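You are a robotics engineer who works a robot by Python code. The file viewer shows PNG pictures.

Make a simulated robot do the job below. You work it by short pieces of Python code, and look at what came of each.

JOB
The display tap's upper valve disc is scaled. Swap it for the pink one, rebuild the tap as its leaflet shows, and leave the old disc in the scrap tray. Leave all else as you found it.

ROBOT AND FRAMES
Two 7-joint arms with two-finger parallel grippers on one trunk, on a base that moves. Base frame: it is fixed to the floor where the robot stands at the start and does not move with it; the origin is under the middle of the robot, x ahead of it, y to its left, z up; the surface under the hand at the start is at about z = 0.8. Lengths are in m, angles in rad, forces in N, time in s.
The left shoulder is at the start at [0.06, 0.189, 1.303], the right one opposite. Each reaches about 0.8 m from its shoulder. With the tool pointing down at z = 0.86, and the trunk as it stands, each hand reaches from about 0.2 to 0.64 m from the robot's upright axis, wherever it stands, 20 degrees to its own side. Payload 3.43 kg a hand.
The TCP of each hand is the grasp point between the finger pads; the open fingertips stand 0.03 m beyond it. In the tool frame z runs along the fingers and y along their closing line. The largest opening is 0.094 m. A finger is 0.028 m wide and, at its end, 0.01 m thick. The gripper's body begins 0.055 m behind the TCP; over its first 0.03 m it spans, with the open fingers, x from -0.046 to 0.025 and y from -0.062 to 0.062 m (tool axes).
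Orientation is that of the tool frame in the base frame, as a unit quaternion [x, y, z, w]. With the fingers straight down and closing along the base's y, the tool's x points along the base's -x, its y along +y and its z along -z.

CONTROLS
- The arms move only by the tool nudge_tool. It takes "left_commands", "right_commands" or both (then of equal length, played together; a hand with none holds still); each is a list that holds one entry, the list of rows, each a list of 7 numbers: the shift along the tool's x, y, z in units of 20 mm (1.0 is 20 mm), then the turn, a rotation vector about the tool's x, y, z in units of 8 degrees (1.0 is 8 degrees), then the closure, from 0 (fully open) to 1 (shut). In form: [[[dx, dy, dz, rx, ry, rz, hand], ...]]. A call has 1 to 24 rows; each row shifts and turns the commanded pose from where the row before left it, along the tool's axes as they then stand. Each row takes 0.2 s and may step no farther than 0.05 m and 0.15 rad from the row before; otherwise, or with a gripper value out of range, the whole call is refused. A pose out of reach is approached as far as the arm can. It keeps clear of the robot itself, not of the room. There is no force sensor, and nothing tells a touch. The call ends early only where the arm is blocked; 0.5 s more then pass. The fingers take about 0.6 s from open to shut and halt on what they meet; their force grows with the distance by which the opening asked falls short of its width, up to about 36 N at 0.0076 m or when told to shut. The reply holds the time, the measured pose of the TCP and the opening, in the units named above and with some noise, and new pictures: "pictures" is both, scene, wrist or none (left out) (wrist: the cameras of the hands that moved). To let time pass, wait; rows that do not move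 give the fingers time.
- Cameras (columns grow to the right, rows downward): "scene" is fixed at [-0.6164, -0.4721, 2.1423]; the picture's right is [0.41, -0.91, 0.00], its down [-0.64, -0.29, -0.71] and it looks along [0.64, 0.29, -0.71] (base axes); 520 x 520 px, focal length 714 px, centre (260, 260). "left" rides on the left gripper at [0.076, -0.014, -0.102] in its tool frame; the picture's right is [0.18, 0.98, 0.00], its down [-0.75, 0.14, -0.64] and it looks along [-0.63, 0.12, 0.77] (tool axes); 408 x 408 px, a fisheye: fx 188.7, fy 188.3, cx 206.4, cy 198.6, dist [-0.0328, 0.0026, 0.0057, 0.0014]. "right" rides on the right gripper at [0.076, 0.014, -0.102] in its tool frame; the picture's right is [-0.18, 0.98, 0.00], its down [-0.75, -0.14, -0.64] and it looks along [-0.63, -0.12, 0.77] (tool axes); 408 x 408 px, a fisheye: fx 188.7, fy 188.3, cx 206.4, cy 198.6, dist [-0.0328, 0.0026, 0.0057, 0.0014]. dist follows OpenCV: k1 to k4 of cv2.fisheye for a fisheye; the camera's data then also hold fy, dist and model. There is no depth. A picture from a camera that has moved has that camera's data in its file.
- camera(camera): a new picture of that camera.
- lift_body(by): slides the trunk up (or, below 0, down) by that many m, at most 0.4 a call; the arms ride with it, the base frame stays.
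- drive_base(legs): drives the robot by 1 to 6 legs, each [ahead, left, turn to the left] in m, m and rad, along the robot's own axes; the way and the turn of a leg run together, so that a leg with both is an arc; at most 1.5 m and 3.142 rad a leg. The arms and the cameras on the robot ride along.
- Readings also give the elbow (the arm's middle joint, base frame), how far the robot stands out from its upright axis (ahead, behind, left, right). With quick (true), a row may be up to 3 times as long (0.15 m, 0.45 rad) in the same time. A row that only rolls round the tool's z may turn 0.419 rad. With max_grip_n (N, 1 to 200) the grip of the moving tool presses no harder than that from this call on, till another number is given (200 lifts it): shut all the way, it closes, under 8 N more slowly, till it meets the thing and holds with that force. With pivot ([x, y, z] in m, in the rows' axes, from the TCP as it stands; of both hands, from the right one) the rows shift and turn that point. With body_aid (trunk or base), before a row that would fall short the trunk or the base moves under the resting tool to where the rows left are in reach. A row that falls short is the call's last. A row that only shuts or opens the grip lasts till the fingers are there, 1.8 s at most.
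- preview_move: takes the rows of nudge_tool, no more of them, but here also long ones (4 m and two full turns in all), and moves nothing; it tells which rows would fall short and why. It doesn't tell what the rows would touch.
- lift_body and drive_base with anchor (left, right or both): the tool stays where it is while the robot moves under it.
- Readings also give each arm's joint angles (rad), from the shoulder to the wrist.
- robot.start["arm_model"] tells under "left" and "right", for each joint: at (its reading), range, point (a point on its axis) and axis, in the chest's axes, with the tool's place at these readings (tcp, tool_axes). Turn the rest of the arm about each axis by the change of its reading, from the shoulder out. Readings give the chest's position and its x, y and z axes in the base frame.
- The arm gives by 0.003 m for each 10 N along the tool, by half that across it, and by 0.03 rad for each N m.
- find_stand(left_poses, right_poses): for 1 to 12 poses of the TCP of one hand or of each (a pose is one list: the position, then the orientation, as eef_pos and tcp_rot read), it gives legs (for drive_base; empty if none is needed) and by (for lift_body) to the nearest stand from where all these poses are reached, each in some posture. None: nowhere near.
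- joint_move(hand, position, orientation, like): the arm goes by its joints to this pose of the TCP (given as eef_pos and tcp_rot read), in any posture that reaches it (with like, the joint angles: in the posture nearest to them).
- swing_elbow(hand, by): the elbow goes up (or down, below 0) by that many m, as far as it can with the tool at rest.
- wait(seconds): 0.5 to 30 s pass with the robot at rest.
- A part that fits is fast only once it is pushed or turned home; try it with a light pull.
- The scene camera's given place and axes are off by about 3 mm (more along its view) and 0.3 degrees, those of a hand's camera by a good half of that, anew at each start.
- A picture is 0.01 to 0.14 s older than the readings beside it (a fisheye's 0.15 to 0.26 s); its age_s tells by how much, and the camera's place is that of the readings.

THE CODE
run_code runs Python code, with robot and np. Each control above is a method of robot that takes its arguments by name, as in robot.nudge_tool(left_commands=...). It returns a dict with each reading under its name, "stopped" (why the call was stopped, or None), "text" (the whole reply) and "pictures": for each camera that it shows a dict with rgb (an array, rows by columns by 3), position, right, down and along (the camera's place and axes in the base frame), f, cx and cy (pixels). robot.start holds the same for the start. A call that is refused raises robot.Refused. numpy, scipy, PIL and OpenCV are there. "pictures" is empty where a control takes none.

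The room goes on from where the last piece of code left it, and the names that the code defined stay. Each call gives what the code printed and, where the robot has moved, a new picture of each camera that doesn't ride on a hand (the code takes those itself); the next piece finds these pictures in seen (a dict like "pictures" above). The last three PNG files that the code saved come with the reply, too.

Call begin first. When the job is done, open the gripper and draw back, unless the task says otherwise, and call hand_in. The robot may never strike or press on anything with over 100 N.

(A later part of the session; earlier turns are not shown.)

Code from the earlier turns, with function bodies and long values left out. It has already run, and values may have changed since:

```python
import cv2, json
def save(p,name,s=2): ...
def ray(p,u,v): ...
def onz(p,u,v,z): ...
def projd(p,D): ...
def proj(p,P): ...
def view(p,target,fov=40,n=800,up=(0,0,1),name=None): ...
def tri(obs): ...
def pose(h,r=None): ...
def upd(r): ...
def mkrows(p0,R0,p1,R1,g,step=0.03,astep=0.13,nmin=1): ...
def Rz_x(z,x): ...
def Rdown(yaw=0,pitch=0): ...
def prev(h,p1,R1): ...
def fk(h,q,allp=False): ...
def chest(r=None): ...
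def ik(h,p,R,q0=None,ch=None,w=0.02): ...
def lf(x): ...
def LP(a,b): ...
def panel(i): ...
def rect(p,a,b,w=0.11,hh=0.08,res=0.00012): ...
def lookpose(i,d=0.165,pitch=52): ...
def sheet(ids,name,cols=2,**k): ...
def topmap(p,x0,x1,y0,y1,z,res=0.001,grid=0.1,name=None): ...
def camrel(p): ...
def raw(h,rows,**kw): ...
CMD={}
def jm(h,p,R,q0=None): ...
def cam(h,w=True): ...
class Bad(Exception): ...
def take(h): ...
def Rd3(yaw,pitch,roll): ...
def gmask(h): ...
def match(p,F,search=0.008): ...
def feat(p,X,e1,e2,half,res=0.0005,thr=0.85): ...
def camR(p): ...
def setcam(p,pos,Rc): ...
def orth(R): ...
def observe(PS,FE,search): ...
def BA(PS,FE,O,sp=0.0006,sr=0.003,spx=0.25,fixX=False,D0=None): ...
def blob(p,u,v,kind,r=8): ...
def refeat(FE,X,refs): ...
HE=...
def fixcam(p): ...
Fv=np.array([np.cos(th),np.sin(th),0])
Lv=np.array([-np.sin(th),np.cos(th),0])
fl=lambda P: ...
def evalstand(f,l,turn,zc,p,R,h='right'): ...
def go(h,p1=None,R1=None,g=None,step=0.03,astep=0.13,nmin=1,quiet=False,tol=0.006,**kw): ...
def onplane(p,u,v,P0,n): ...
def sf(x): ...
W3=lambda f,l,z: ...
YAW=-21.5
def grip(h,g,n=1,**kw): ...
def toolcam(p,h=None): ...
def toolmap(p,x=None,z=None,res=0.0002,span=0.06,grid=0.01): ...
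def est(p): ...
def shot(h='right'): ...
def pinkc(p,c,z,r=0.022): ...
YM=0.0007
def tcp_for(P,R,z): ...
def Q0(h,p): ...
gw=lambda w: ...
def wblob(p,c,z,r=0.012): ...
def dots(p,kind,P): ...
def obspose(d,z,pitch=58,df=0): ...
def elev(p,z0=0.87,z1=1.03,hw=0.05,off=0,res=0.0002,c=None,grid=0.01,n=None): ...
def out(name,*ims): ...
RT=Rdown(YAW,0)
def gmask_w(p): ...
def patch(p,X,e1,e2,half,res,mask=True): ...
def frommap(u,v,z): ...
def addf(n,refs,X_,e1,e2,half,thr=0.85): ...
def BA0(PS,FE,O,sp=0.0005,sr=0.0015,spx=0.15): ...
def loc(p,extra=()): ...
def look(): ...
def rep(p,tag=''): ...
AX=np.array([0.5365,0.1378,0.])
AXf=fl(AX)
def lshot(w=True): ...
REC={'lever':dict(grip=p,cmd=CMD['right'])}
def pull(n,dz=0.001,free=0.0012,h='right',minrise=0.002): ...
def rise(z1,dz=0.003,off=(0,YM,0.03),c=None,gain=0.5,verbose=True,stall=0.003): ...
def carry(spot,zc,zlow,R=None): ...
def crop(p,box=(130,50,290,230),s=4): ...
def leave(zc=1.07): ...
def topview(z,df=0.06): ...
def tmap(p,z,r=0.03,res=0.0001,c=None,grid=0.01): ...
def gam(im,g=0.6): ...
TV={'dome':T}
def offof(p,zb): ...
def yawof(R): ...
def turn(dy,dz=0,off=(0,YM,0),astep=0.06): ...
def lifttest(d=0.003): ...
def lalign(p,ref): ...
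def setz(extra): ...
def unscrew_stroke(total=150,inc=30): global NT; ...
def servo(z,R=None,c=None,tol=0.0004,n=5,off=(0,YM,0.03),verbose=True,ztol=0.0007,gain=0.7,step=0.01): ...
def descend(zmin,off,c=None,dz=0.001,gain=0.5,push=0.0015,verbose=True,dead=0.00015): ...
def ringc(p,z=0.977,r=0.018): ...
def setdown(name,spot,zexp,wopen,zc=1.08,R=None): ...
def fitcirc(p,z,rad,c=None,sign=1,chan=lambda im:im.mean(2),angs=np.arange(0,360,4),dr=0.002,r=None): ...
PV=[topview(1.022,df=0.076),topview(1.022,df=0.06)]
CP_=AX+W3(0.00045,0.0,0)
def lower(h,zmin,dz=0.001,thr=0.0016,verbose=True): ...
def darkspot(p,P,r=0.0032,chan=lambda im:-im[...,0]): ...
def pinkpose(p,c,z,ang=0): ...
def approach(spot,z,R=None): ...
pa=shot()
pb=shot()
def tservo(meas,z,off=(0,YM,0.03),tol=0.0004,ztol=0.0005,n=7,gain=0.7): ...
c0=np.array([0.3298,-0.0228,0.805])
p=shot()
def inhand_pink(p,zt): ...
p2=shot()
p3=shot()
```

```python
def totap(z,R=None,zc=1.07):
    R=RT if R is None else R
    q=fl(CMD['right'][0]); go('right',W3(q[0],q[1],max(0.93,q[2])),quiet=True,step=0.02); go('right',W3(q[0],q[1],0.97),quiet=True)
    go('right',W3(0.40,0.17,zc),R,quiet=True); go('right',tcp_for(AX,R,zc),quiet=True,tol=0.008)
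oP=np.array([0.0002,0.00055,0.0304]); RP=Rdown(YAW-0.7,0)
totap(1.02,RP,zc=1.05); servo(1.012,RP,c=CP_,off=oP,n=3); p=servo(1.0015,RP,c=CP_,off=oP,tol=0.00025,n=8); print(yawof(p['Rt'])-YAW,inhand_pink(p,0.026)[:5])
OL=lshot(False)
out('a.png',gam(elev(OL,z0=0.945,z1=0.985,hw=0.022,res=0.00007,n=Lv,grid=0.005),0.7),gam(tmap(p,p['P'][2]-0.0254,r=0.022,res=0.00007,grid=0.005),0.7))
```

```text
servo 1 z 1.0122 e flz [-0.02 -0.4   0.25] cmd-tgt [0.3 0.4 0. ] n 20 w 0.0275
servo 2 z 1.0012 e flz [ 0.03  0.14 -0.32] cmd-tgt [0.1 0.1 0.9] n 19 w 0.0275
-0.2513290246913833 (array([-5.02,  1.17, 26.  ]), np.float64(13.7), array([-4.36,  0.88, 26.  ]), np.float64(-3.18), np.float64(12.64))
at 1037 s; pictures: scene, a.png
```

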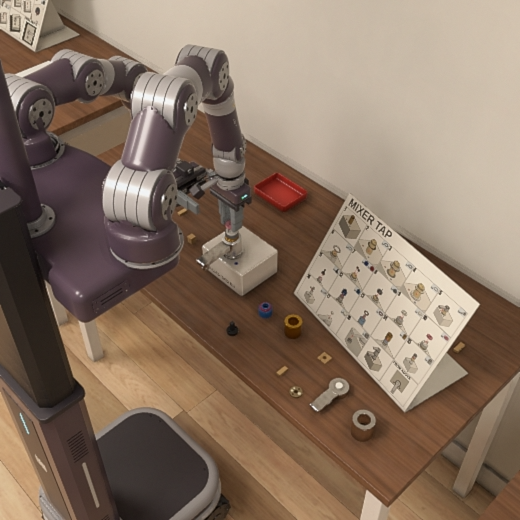

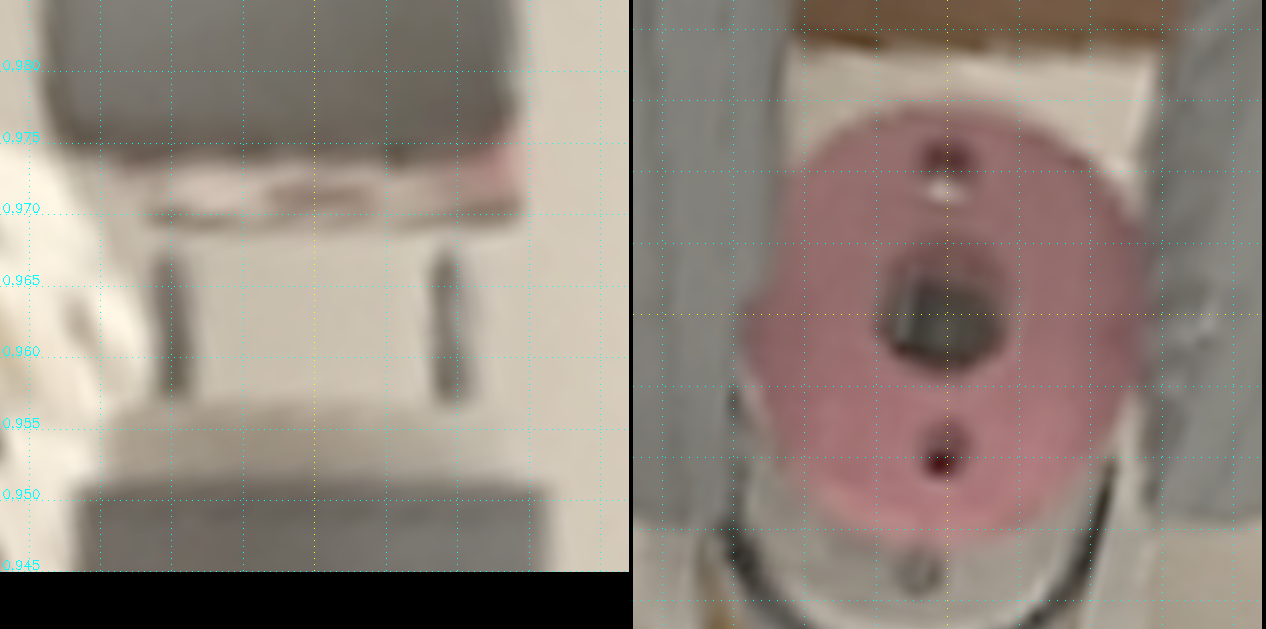

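```python
oP2=oP+[0.0003,0,0]
p=servo(1.0002,RP,c=CP_,off=oP2,tol=0.00025,n=8)
p,hit=descend(0.994,oP2,c=CP_,push=0.0006)
OL=lshot(False); print(hit)
out('a.png',gam(elev(OL,z0=0.945,z1=0.985,hw=0.022,res=0.00007,n=Lv,grid=0.005),0.7),gam(tmap(p,p['P'][2]-0.0254,r=0.022,res=0.00007,grid=0.005),0.7))
```

```text
servo 7 z 1.0000 e flz [-0.59  0.03 -0.21] cmd-tgt [0.3 0.3 0.3] n 19 w 0.0275
  cmd 0.9995 z 0.9989 part-axis [ 0.41 -0.51] lat err [ 0.2 -0.4] ang [-0.1   0.18  0.47] 0.0275 19
  cmd 0.9985 z 0.9983 part-axis [ 0.64 -0.44] lat err [ 0.6 -0.6] ang [-0.07  0.17  0.48] 0.0275 19
  cmd 0.9975 z 0.9972 part-axis [0.39 0.26] lat err [ 0.7 -0.2] ang [-0.07  0.17  0.47] 0.0275 19
  cmd 0.9965 z 0.9963 part-axis [0.66 0.47] lat err [1.2 0.2] ang [-0.07  0.15  0.49] 0.0275 19
  cmd 0.9955 z 0.9957 part-axis [ 0.31 -0.18] lat err [ 1.2 -0.2] ang [-0.03  0.16  0.48] 0.0275 18
  cmd 0.9945 z 0.9943 part-axis [-0.2  -0.33] lat err [ 0.8 -0.5] ang [-0.05  0.19  0.48] 0.0275 18
False
at 1050 s; pictures: scene, a.png
```

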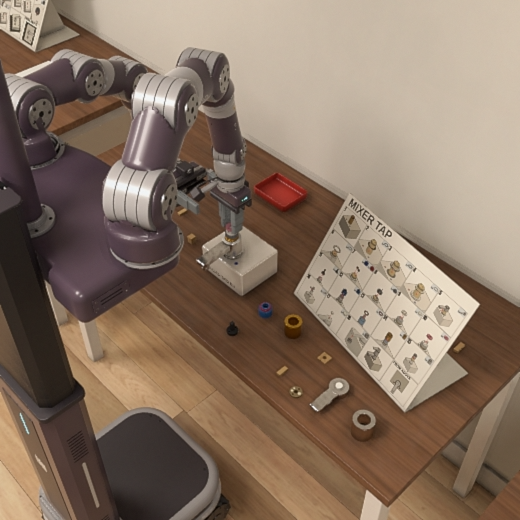

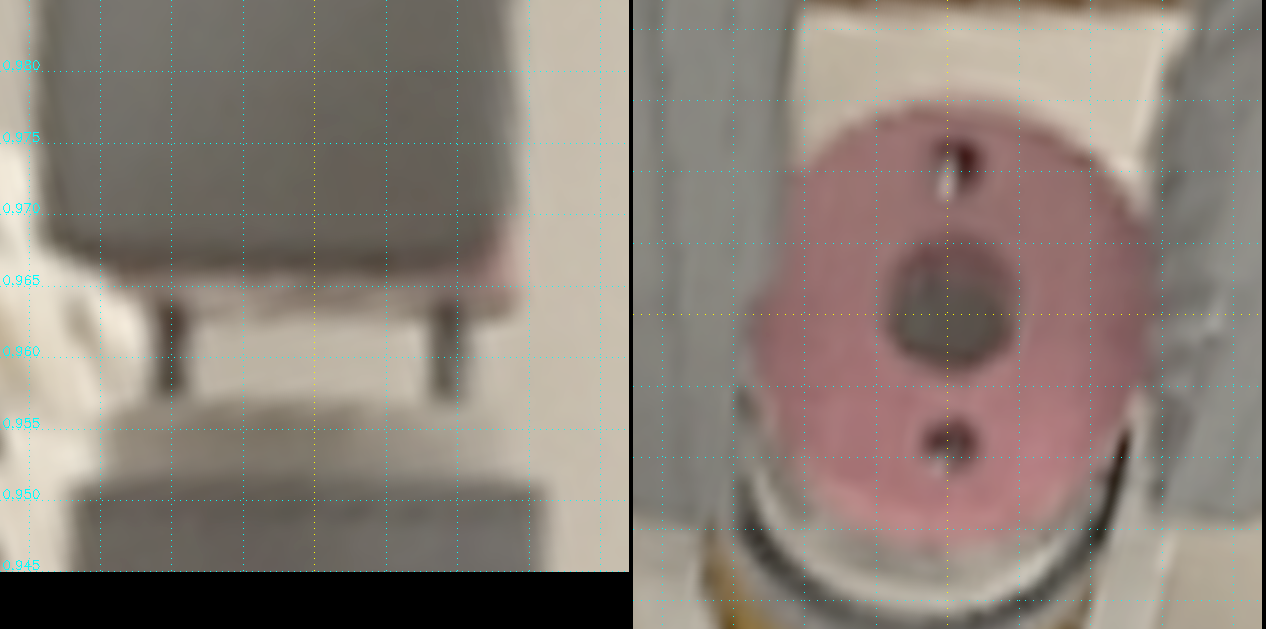

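```python
p,hit=descend(0.984,oP,c=CP_,push=0.0014); print(hit)
OLa=lshot(False); pa=p
if hit and p['P'][2]<0.9885:
    go('right',CMD['right'][0]+[0,0,0.0012],quiet=True); grip('right',gw(0.036)); grip('right',gw(0.046))
    go('right',CMD['right'][0]+[0,0,0.03],quiet=True,step=0.006); p=look(); OL=lshot(False); TV['pinkL']=OL; TV['pink2']=p
    out('a.png',*[gam(elev(q,z0=0.935,z1=0.98,hw=0.022,res=0.00008,n=Lv,grid=0.005),0.7) for q in (OLa,OL)],gam(tmap(p,0.962,r=0.022,res=0.00008,grid=0.005),0.8))
```

```text
cmd 0.9935 z 0.9933 part-axis [0.49 1.2 ] lat err [1.2 0.9] ang [-0.05  0.18  0.46] 0.0275 18
  cmd 0.9925 z 0.9922 part-axis [0.18 0.66] lat err [1.2 0.9] ang [-0.08  0.18  0.46] 0.0275 18
  cmd 0.9915 z 0.9915 part-axis [0.13 0.2 ] lat err [1.2 0.8] ang [-0.08  0.18  0.47] 0.0275 18
  cmd 0.9905 z 0.9908 part-axis [-0.33 -0.45] lat err [0.8 0.3] ang [-0.05  0.17  0.48] 0.0275 18
  cmd 0.9895 z 0.9897 part-axis [ 0.04 -0.22] lat err [1.  0.3] ang [-0.07  0.16  0.47] 0.0275 18
  cmd 0.9885 z 0.9897 part-axis [ 0.04 -0.23] lat err [1.  0.1] ang [-0.07  0.16  0.47] 0.0275 18
  cmd 0.9875 z 0.9880 part-axis [-0.24  0.52] lat err [0.8 0.8] ang [-0.05  0.16  0.46] 0.0275 18
  cmd 0.9865 z 0.9872 part-axis [ 0.01 -0.83] lat err [ 0.9 -0.3] ang [-0.03  0.15  0.48] 0.0275 18
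  cmd 0.9855 z 0.9861 part-axis [-0.27  0.1 ] lat err [0.6 0.2] ang [-0.08  0.16  0.47] 0.0275 18
  cmd 0.9845 z 0.9860 part-axis [-0.11  0.22] lat err [0.7 0.4] ang [-0.07  0.2   0.48] 0.0275 18
True
at 1064 s; pictures: scene, a.png
```

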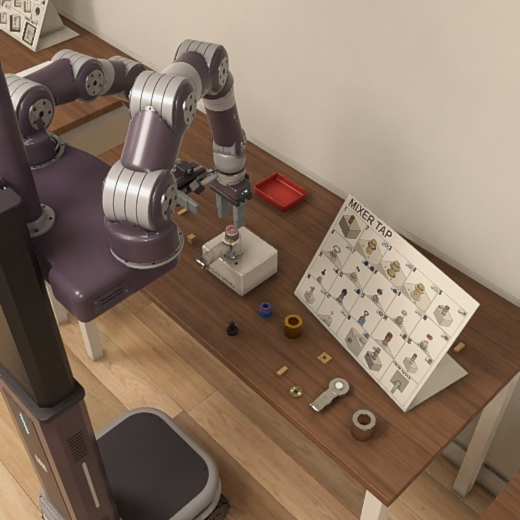

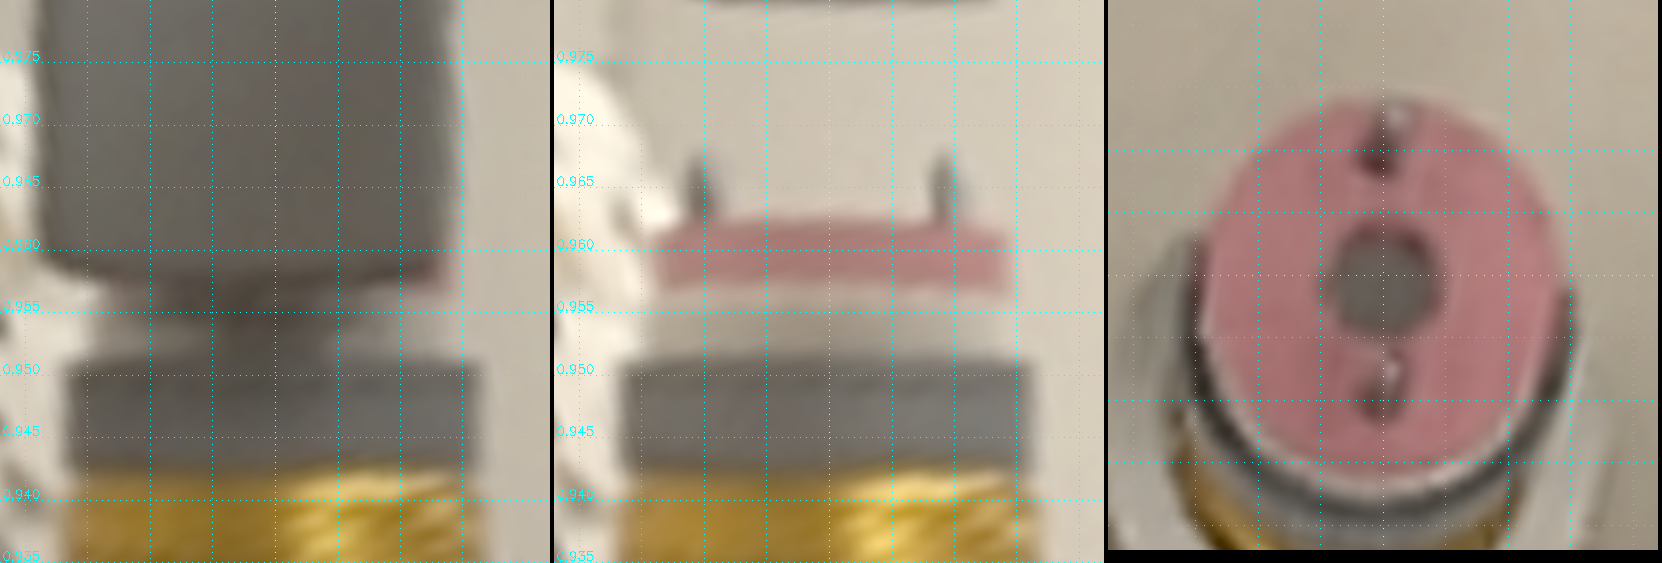

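```python
def partc(name,zc):
    d=REC[name]['down']; c=d['P']+d['Rt']@np.array([0,YM,0.03]); c[2]=zc; return c
cs_=partc('stem',0.8085); grip('right',gw(0.034))
approach(cs_,0.89); pa=shot()
x,n_,rs=fitcirc(pa,0.8085,0.0145,c=cs_,angs=np.r_[-110:-30:4,30:111:4],dr=0.003); print(x*1000,n_,rs)
go('right',tcp_for(cs_,RT,0.865),quiet=True,step=0.01)
p=tservo(lambda p:cs_,0.8432,tol=0.0006,n=6)
out('a.png',gam(tmap(pa,0.8085,r=0.022,res=0.00008,c=cs_),0.5),gam(crop(REC['stem']['rel'],(170,130,245,205),7),0.5),gam(crop(p,(170,130,245,205),7),0.5))
```

```text
[14.5628 -0.1746  0.0234] 41 0.00018349069034493196
tservo 5 z 0.8435 e flz [-0.68 -0.56  0.27] cmd-P [-1.  -0.2 -0.8]
at 1079 s; pictures: scene, a.png
```

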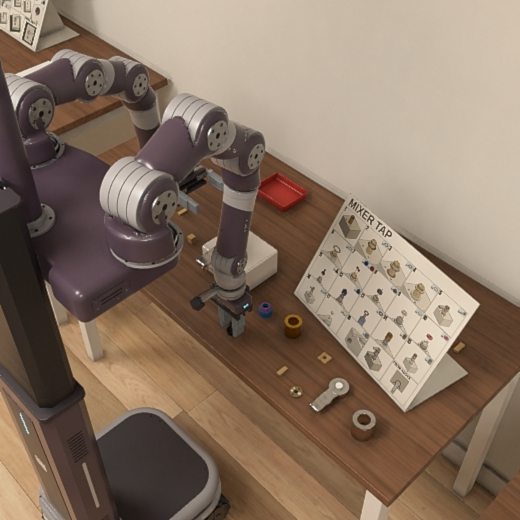

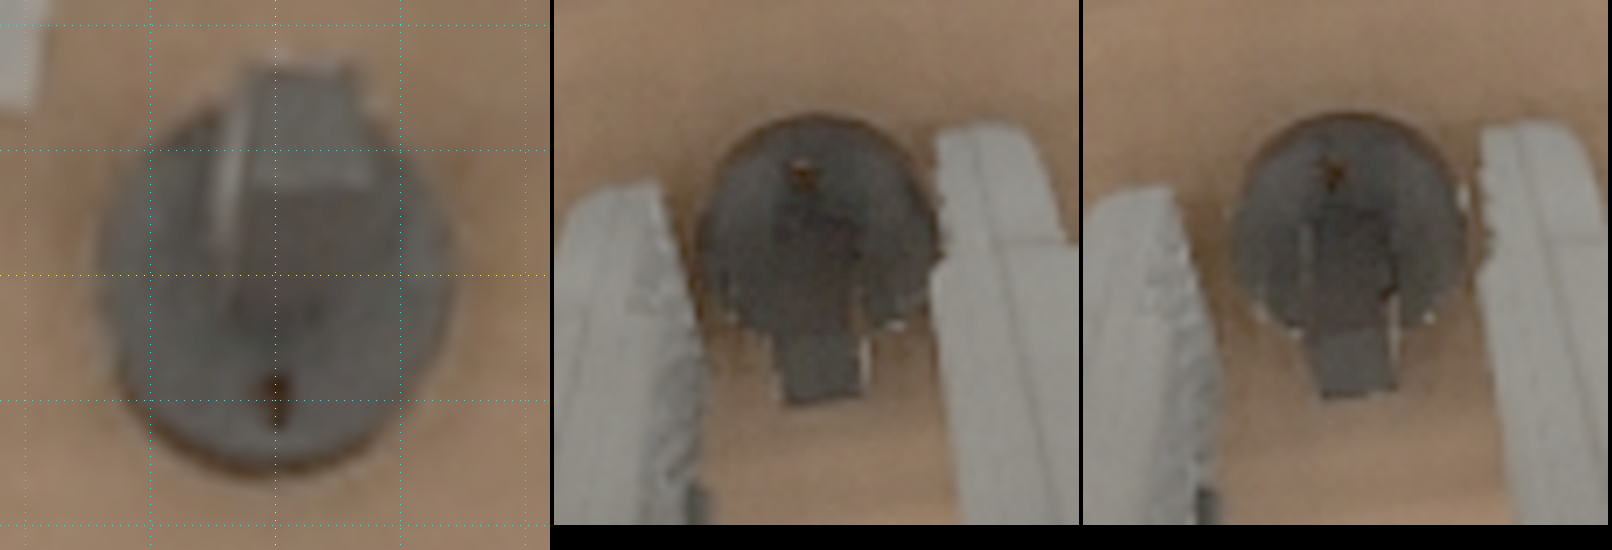

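```python
print(grip('right',1.0,max_grip_n=15)); p=shot(); zb=p['P'][2]-0.800; print(zb)
go('right',CMD['right'][0]+[0,0,0.03],quiet=True,step=0.008)
RS=Rdown(YAW-0.4,0); oS=np.array([-0.0008,YM,zb])
totap(1.03,RS,zc=1.06); go('left',W3(AXf[0],AXf[1]+0.075,1.016),quiet=True)
servo(1.03,RS,c=CP_,off=oS,n=3); p=servo(0.9675+zb+0.006,RS,c=CP_,off=oS,tol=0.0003,n=8); print(yawof(p['Rt'])-YAW)
OL=lshot(False)
out('a.png',gam(elev(OL,z0=0.945,z1=0.99,hw=0.022,res=0.00007,n=Lv,grid=0.005),0.6),gam(tmap(p,p['P'][2]-zb+0.0085,r=0.022,res=0.00007,grid=0.005),0.6))
```

```text
0.0083
0.04310745388394621
servo 2 z 1.0298 e flz [ 0.5   0.34 -0.18] cmd-tgt [-1.5 -0.3  0.8] n 20 w 0.0083
servo 7 z 1.0172 e flz [-0.22  0.27  0.55] cmd-tgt [0.2 1.  0.1] n 20 w 0.0083
-0.26383649547080523
at 1100 s; pictures: scene, a.png
```

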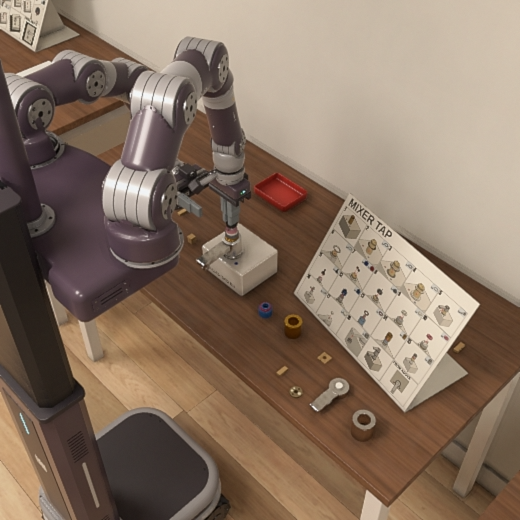

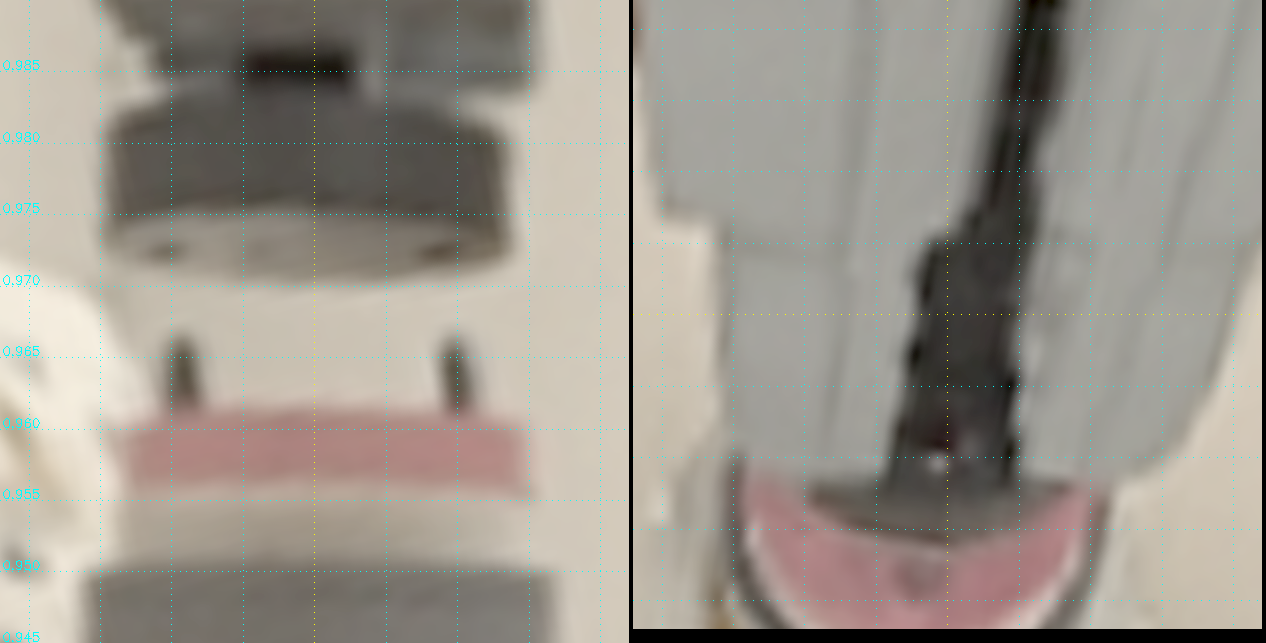

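```python
oS=np.array([-0.0018,YM+0.0001,zb])
p=servo(0.9675+zb+0.0025,RS,c=CP_,off=oS,tol=0.0003,n=8); OLa=lshot(False)
p,hit=descend(0.9675+zb-0.003,oS,c=CP_,push=0.0008); print(hit)
OL=lshot(False)
out('a.png',*[gam(elev(q,z0=0.945,z1=0.99,hw=0.022,res=0.00007,n=Lv,grid=0.005),0.6) for q in (OLa,OL)])
```

```text
servo 5 z 1.0135 e flz [-0.16  0.13  0.41] cmd-tgt [ 0.5 -0.6  0.8] n 20 w 0.0083
  cmd 1.0129 z 1.0126 part-axis [ 0.08 -1.26] lat err [ 0.1 -1.2] ang [0.06 0.11 0.13] 0.0083 20
  cmd 1.0119 z 1.0120 part-axis [ 1.11 -0.4 ] lat err [ 1.1 -1. ] ang [0.08 0.1  0.13] 0.0083 20
  cmd 1.0109 z 1.0107 part-axis [ 0.22 -0.31] lat err [ 0.8 -1.1] ang [0.04 0.09 0.12] 0.0083 20
  cmd 1.0099 z 1.0091 part-axis [ 0.53 -0.21] lat err [ 1.2 -1.2] ang [0.06 0.11 0.13] 0.0083 20
  cmd 1.0089 z 1.0082 part-axis [-0.38 -0.09] lat err [ 0.6 -1.2] ang [0.06 0.13 0.11] 0.0083 20
  cmd 1.0079 z 1.0072 part-axis [-0.03 -0.02] lat err [ 0.8 -1.1] ang [0.05 0.11 0.12] 0.0083 20
False
at 1112 s; pictures: scene, a.png
```

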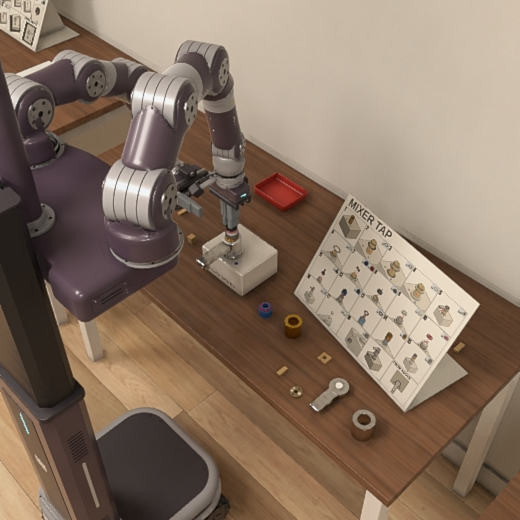

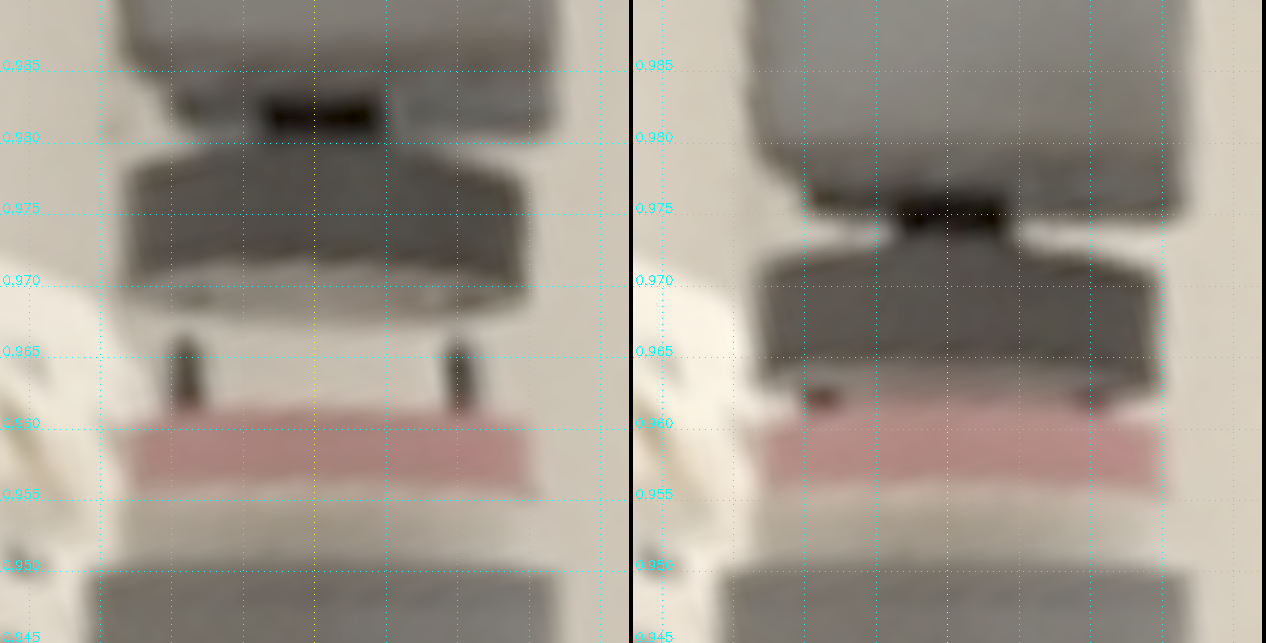

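```python
p,hit=descend(1.001,oS,c=CP_,push=0.0012); print(hit)
if hit and p['P'][2]<1.006:
    go('right',CMD['right'][0]+[0,0,0.001],quiet=True); grip('right',gw(0.016)); grip('right',gw(0.052))
    go('right',CMD['right'][0]+[0,0,0.035],quiet=True,step=0.008); p=look(); OL=lshot(False); TV['stemL2']=OL
    T=topview(1.035,df=0.076); TV['stem3']=T
    print(fitcirc(T,0.9705,0.0145,angs=np.arange(0,360,4),dr=0.0012)[0]*1000)
    out('a.png',*[gam(elev(q,z0=0.93,z1=1.0,hw=0.022,res=0.0001,n=Lv,grid=0.005),0.7) for q in (TV['stemL'],OL)],gam(tmap(T,0.970,r=0.022,res=0.00007,grid=0.005),0.6))
```

```text
cmd 1.0069 z 1.0064 part-axis [-0.37  0.74] lat err [ 0.4 -0.4] ang [0.06 0.14 0.12] 0.0083 20
  cmd 1.0059 z 1.0056 part-axis [-0.74  0.21] lat err [-0.1 -0.5] ang [0.06 0.13 0.12] 0.0083 20
  cmd 1.0049 z 1.0047 part-axis [-0.06  0.34] lat err [ 0.2 -0.3] ang [0.06 0.1  0.12] 0.0083 20
  cmd 1.0039 z 1.0044 part-axis [0.1  0.45] lat err [ 0.3 -0. ] ang [0.06 0.16 0.12] 0.0083 20
  cmd 1.0029 z 1.0044 part-axis [0.11 0.37] lat err [0.3 0.1] ang [0.14 0.09 0.13] 0.0083 20
True
[14.8618  0.1962 -0.1618]
at 1123 s; pictures: scene, a.png
```

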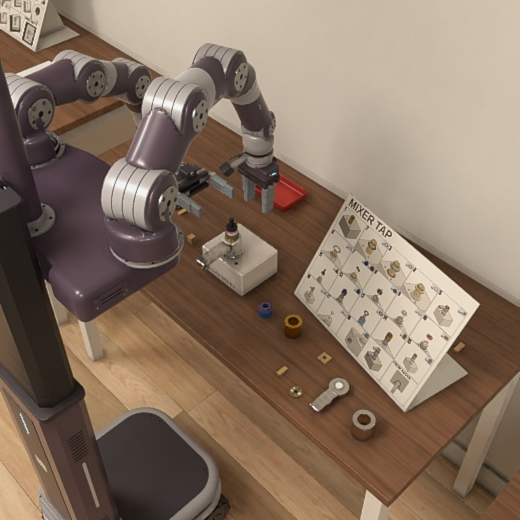

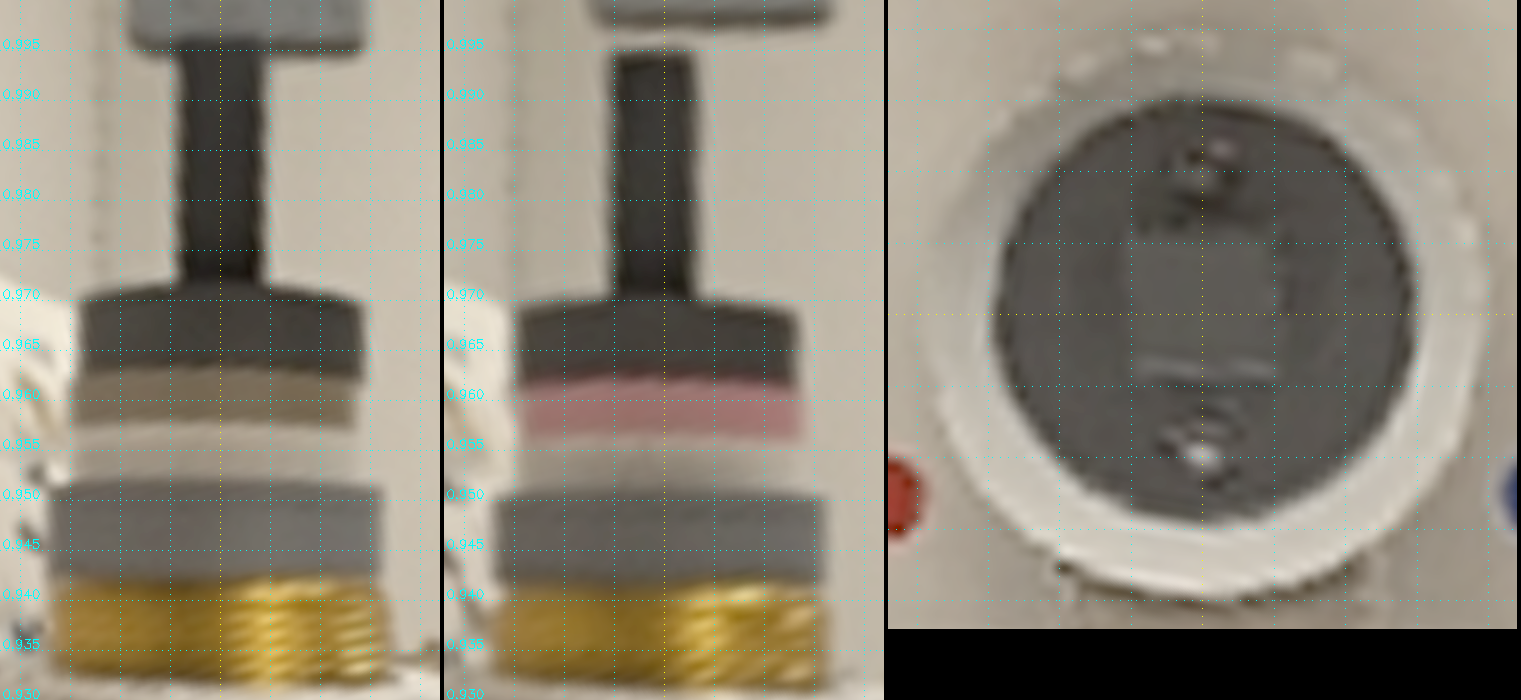

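```python
ch_=partc('hous',0.827)
def housc(p,c=None,zb=0.800):
    c=ch_ if c is None else c
    for _ in range(2):
        x,n_,rs=fitcirc(p,zb+0.0212,0.0168,c=c,sign=-1,chan=lambda im:(im[...,2]-im[...,0])*1.5,angs=np.r_[-100:101:4],dr=0.0025); c=np.array([c[0],c[1],zb+0.0212])+W3(x[1],x[2],0)
    return c
grip('right',gw(0.052)); approach(ch_+W3(0.06,-0.0147,0),0.90); pa=shot(); c1=housc(pa); print(fl(c1-ch_)*1000)
go('right',tcp_for(c1,RT,0.90),quiet=True); go('right',tcp_for(c1,RT,0.85),quiet=True,step=0.01); pb=shot(); c2=housc(pb); print(fl(c2-ch_)*1000)
out('a.png',gam(tmap(pa,0.8212,r=0.022,res=0.00008,c=c1),0.6),gam(tmap(pb,0.8212,r=0.022,res=0.00008,c=c2),0.6))
```

```text
[ 0.983  -0.0106 -5.8   ]
[-2.6619 -0.3401 -5.8   ]
at 1133 s; pictures: scene, a.png
```

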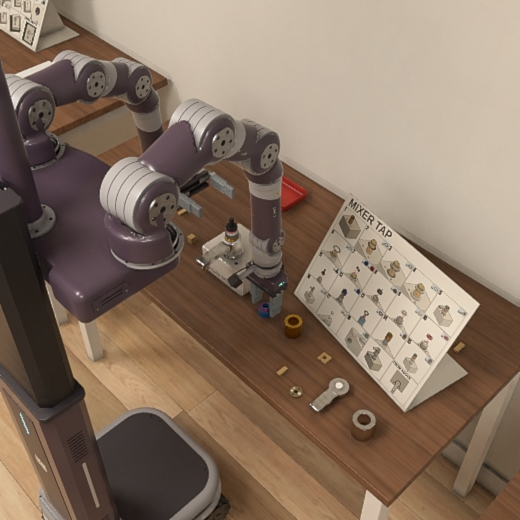

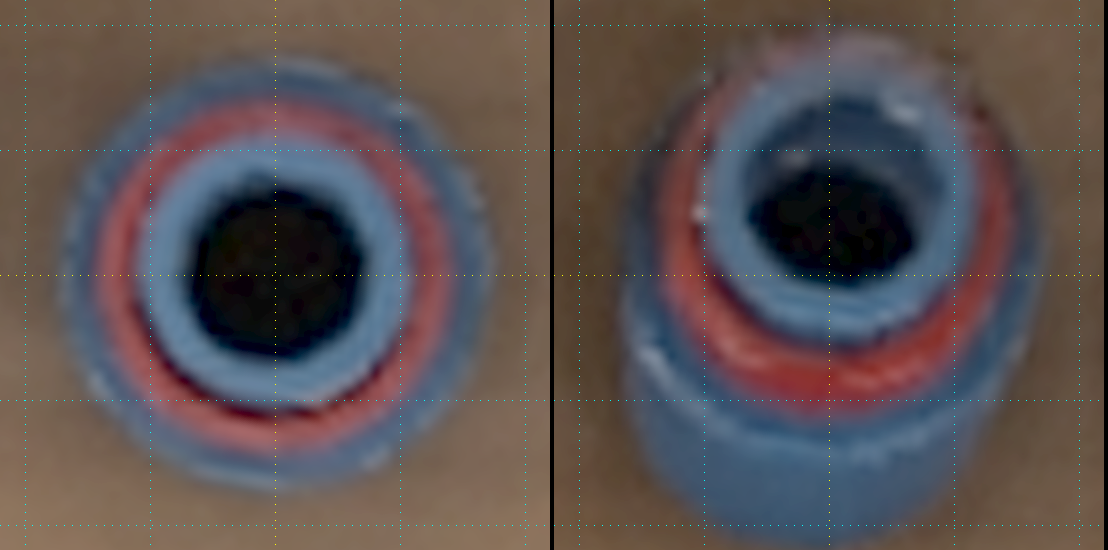

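```python
def rimc(p,c,z,rad,chan,sign,angs=np.r_[105:256:3],dr=0.002):
    c=np.array([c[0],c[1],z])
    for _ in range(3):
        rr=np.arange(rad-dr,rad+dr,0.00005); pts=[]
        for a in np.radians(angs):
            P=c+rr[:,None]*(np.cos(a)*Fv+np.sin(a)*Lv); m=proj(p,P).astype(np.float32)
            s=chan(cv2.remap(p['rgb'],m[None,:,0].copy(),m[None,:,1].copy(),cv2.INTER_CUBIC).astype(np.float32))[0]
            d=sign*np.gradient(cv2.GaussianBlur(s[None],(0,0),5)[0]); k=d.argmax()
            if 3<k<len(rr)-4 and d[k]>0.1: w=np.clip(d-0.6*d[k],0,None); pts.append((a,(w*rr).sum()/w.sum()))
        pts=np.array(pts); A_=np.c_[np.cos(pts[:,0]),np.sin(pts[:,0])]; w=np.ones(len(pts))
        for _ in range(6):
            x=np.linalg.lstsq(A_*w[:,None],(pts[:,1]-rad)*w,rcond=None)[0]; w=1/np.sqrt(1+((A_@x-pts[:,1]+rad)/0.0002)**2)
        c=c+W3(x[0],x[1],0)
    return c
blu=lambda im:(im[...,2]-im[...,0])*1.5
print(fl(rimc(pb,c1,0.8,0.0168,blu,-1)-c1)*1000)
p=tservo(lambda p:rimc(p,c1,0.8,0.0168,blu,-1),0.8345,tol=0.0005)
print(grip('right',1.0,max_grip_n=25)); p=shot(); zb=p['P'][2]-0.800; print(zb)
oH=p['Rt'].T@(rimc(p,c1,0.8,0.0168,blu,-1,angs=np.r_[125:236:3])-p['P']); print(oH*1000)
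out('a.png',gam(crop(p,(170,130,245,205),7),0.6),gam(crop(REC['hous']['grip'],(170,130,245,205),7),0.6))
```

```text
[ -0.8771  -0.5776 -21.2   ]
tservo 6 z 0.8349 e flz [-0.14  0.24  0.42] cmd-P [-0.6  0.4 -0.1]
0.0328
0.036062058818452924
[-1.3836  0.4671 36.0551]
at 1142 s; pictures: scene, a.png
```

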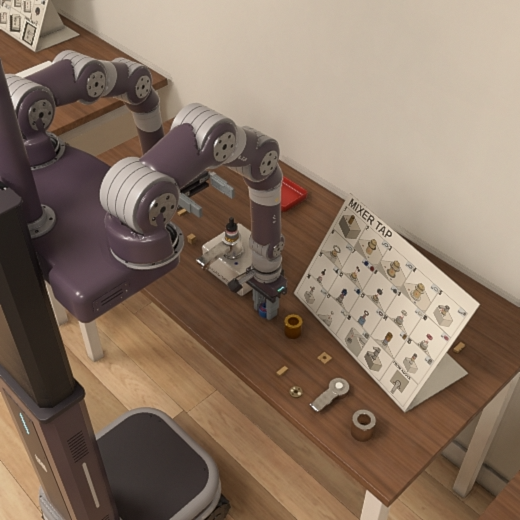

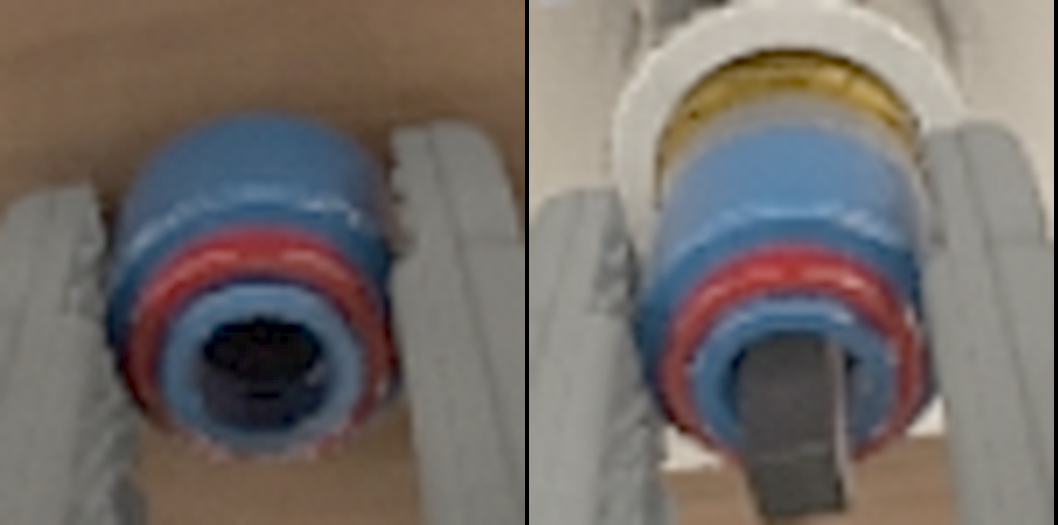

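```python
go('right',CMD['right'][0]+[0,0,0.03],quiet=True,step=0.008)
zb=0.0353; oH=np.array([-0.0004,0.0005,zb]); CK=AX+W3(0.0003,-0.0001,0)
totap(1.045,RS,zc=1.06); servo(1.04,RS,c=CK,off=oH,n=3); p=servo(0.985+zb,RS,c=CK,off=oH,tol=0.0004,n=5,step=0.004)
OL=lshot(False)
out('a.png',gam(elev(OL,z0=0.935,z1=1.005,hw=0.026,res=0.0001,n=Lv,grid=0.005),0.6),gam(tmap(p,p['P'][2]-zb,r=0.026,res=0.00008,grid=0.005),0.6))
```

```text
servo 2 z 1.0390 e flz [-0.37 -0.27 -1.01] cmd-tgt [-0.7  1.  -0.1] n 20 w 0.033
servo 4 z 1.0205 e flz [ 0.41 -0.23  0.2 ] cmd-tgt [ 0.3 -0.5 -0. ] n 20 w 0.033
at 1158 s; pictures: scene, a.png
```

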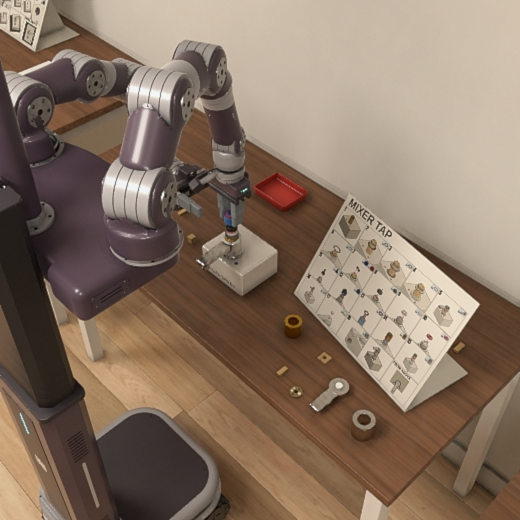

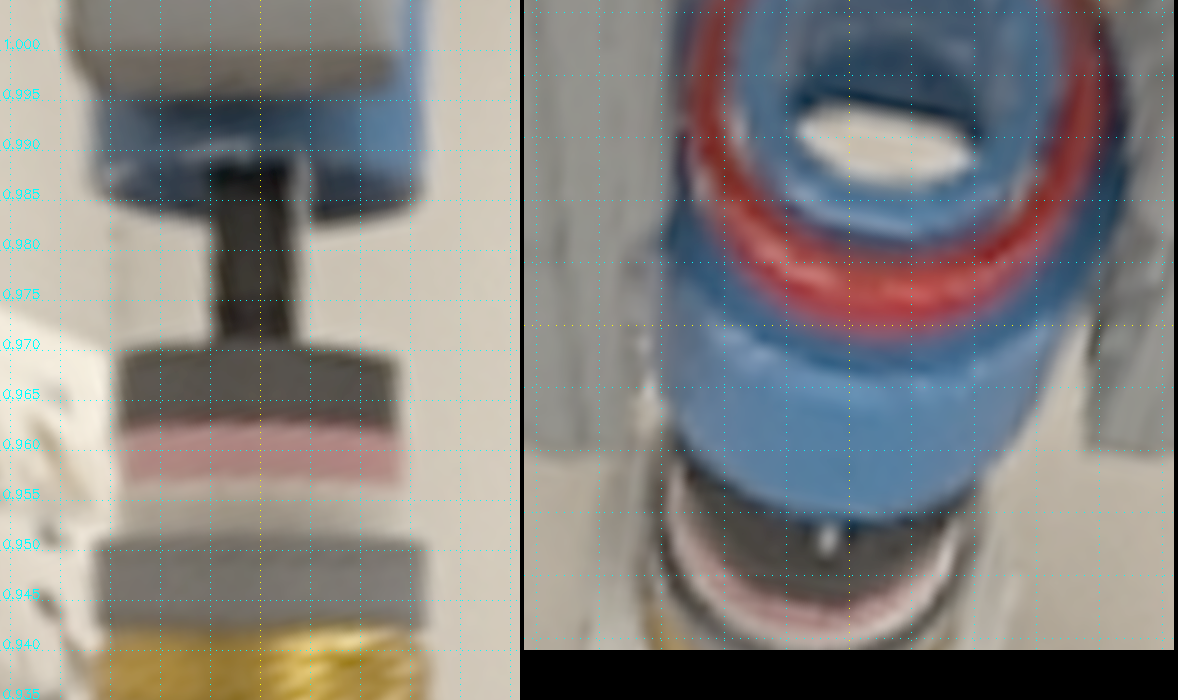

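```python
oH=np.array([0.0,0.0005,zb])
p=servo(0.9728+zb,RS,c=CK,off=oH,tol=0.0003,n=7,step=0.003); OLa=lshot(False)
p,hit=descend(0.9655+zb,oH,c=CK,push=0.0008); print(hit)
OL=lshot(False)
out('a.png',*[gam(elev(q,z0=0.935,z1=0.99,hw=0.024,res=0.00008,n=Lv,grid=0.005),0.6) for q in (OLa,OL)])
```

```text
servo 2 z 1.0083 e flz [-0.17  0.02  0.21] cmd-tgt [ 0.1 -0.7  0.6] n 20 w 0.033
  cmd 1.0077 z 1.0079 part-axis [ 0.09 -0.06] lat err [-0.  -0.1] ang [ 0.05 -0.04  0.22] 0.033 20
  cmd 1.0067 z 1.0055 part-axis [-0.19 -0.63] lat err [-0.3 -0.6] ang [ 0.01 -0.08  0.21] 0.033 20
  cmd 1.0057 z 1.0046 part-axis [-0.4   0.26] lat err [-0.6 -0. ] ang [-0.   -0.06  0.2 ] 0.033 19
  cmd 1.0047 z 1.0039 part-axis [ 0.71 -0.35] lat err [ 0.3 -0.5] ang [ 0.   -0.04  0.2 ] 0.033 19
  cmd 1.0037 z 1.0039 part-axis [ 0.69 -0.35] lat err [ 0.6 -0.7] ang [ 0.01 -0.03  0.2 ] 0.033 19
  cmd 1.0027 z 1.0035 part-axis [ 0.55 -0.54] lat err [ 0.9 -1.1] ang [ 0.05 -0.01  0.21] 0.033 19
  cmd 1.0017 z 1.0031 part-axis [0.39 0.1 ] lat err [ 1.  -0.6] ang [-0.09  0.06  0.2 ] 0.033 19
True
at 1169 s; pictures: scene, a.png
```

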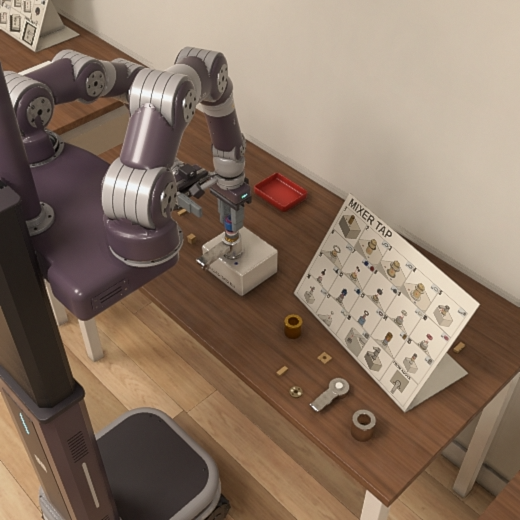

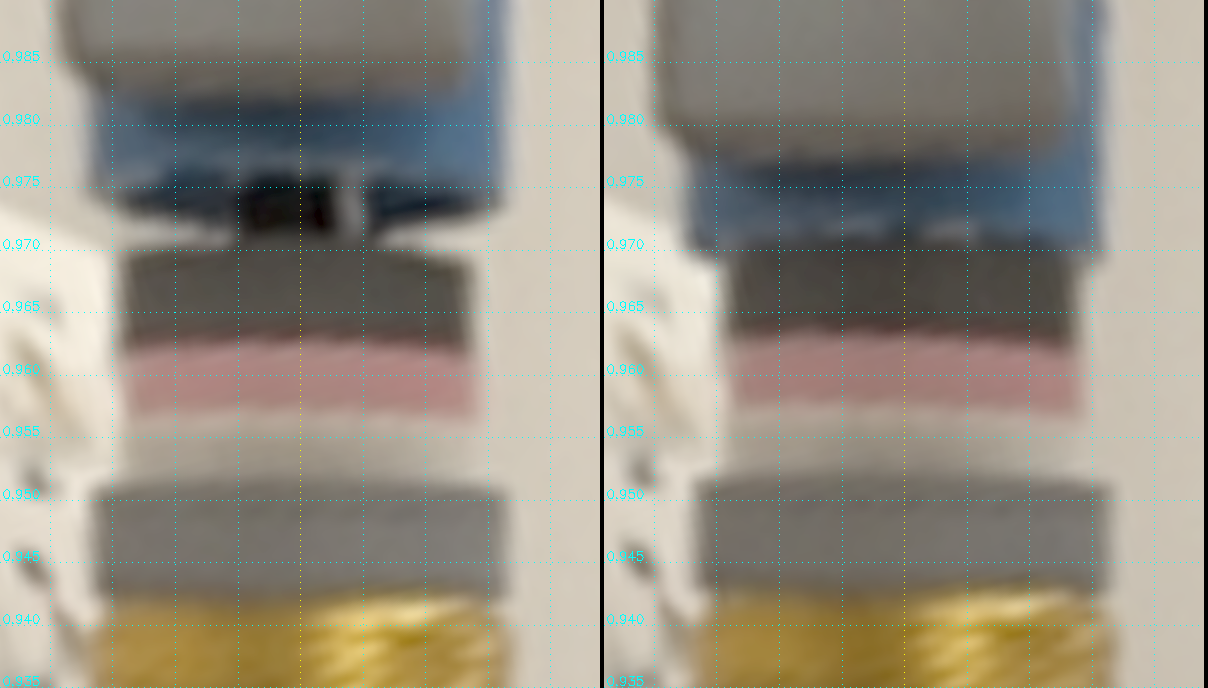

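```python
go('right',CMD['right'][0]+[0,0,0.003],quiet=True)
oH=np.array([-0.0002,0.0005,zb])
p=servo(0.9700+zb,RS,c=CK,off=oH,tol=0.0003,n=7,step=0.003); OLa=lshot(False)
p,hit=descend(0.9635+zb,oH,c=CK,push=0.0012,gain=0.4); print(hit)
OL=lshot(False)
out('a.png',*[gam(elev(q,z0=0.935,z1=0.99,hw=0.024,res=0.00008,n=Lv,grid=0.005),0.6) for q in (OLa,OL)],gam(tmap(p,p['P'][2]-zb+0.0285,r=0.022,res=0.00008,grid=0.005),0.6))
```

```text
servo 2 z 1.0049 e flz [ 0.19 -0.07 -0.44] cmd-tgt [-0.5  0.4  0.4] n 20 w 0.033
  cmd 1.0047 z 1.0039 part-axis [-0.9  -0.13] lat err [-0.9 -0.2] ang [-0.02 -0.07  0.2 ] 0.033 19
  cmd 1.0037 z 1.0038 part-axis [-0.44 -0.24] lat err [-0.8 -0.4] ang [ 0.04 -0.04  0.21] 0.033 19
  cmd 1.0027 z 1.0027 part-axis [ 0.56 -0.7 ] lat err [ 0.1 -0.9] ang [ 0.01 -0.05  0.2 ] 0.033 19
  cmd 1.0017 z 1.0018 part-axis [-0.33 -0.  ] lat err [-0.6 -0.5] ang [ 0.09 -0.07  0.23] 0.033 19
  cmd 1.0007 z 1.0002 part-axis [-0.41  0.96] lat err [-0.8  0.5] ang [-0.02 -0.06  0.19] 0.033 19
  cmd 0.9997 z 0.9989 part-axis [-0.37 -0.98] lat err [-0.9 -1.1] ang [ 0.05 -0.05  0.22] 0.033 19
False
at 1179 s; pictures: scene, a.png
```

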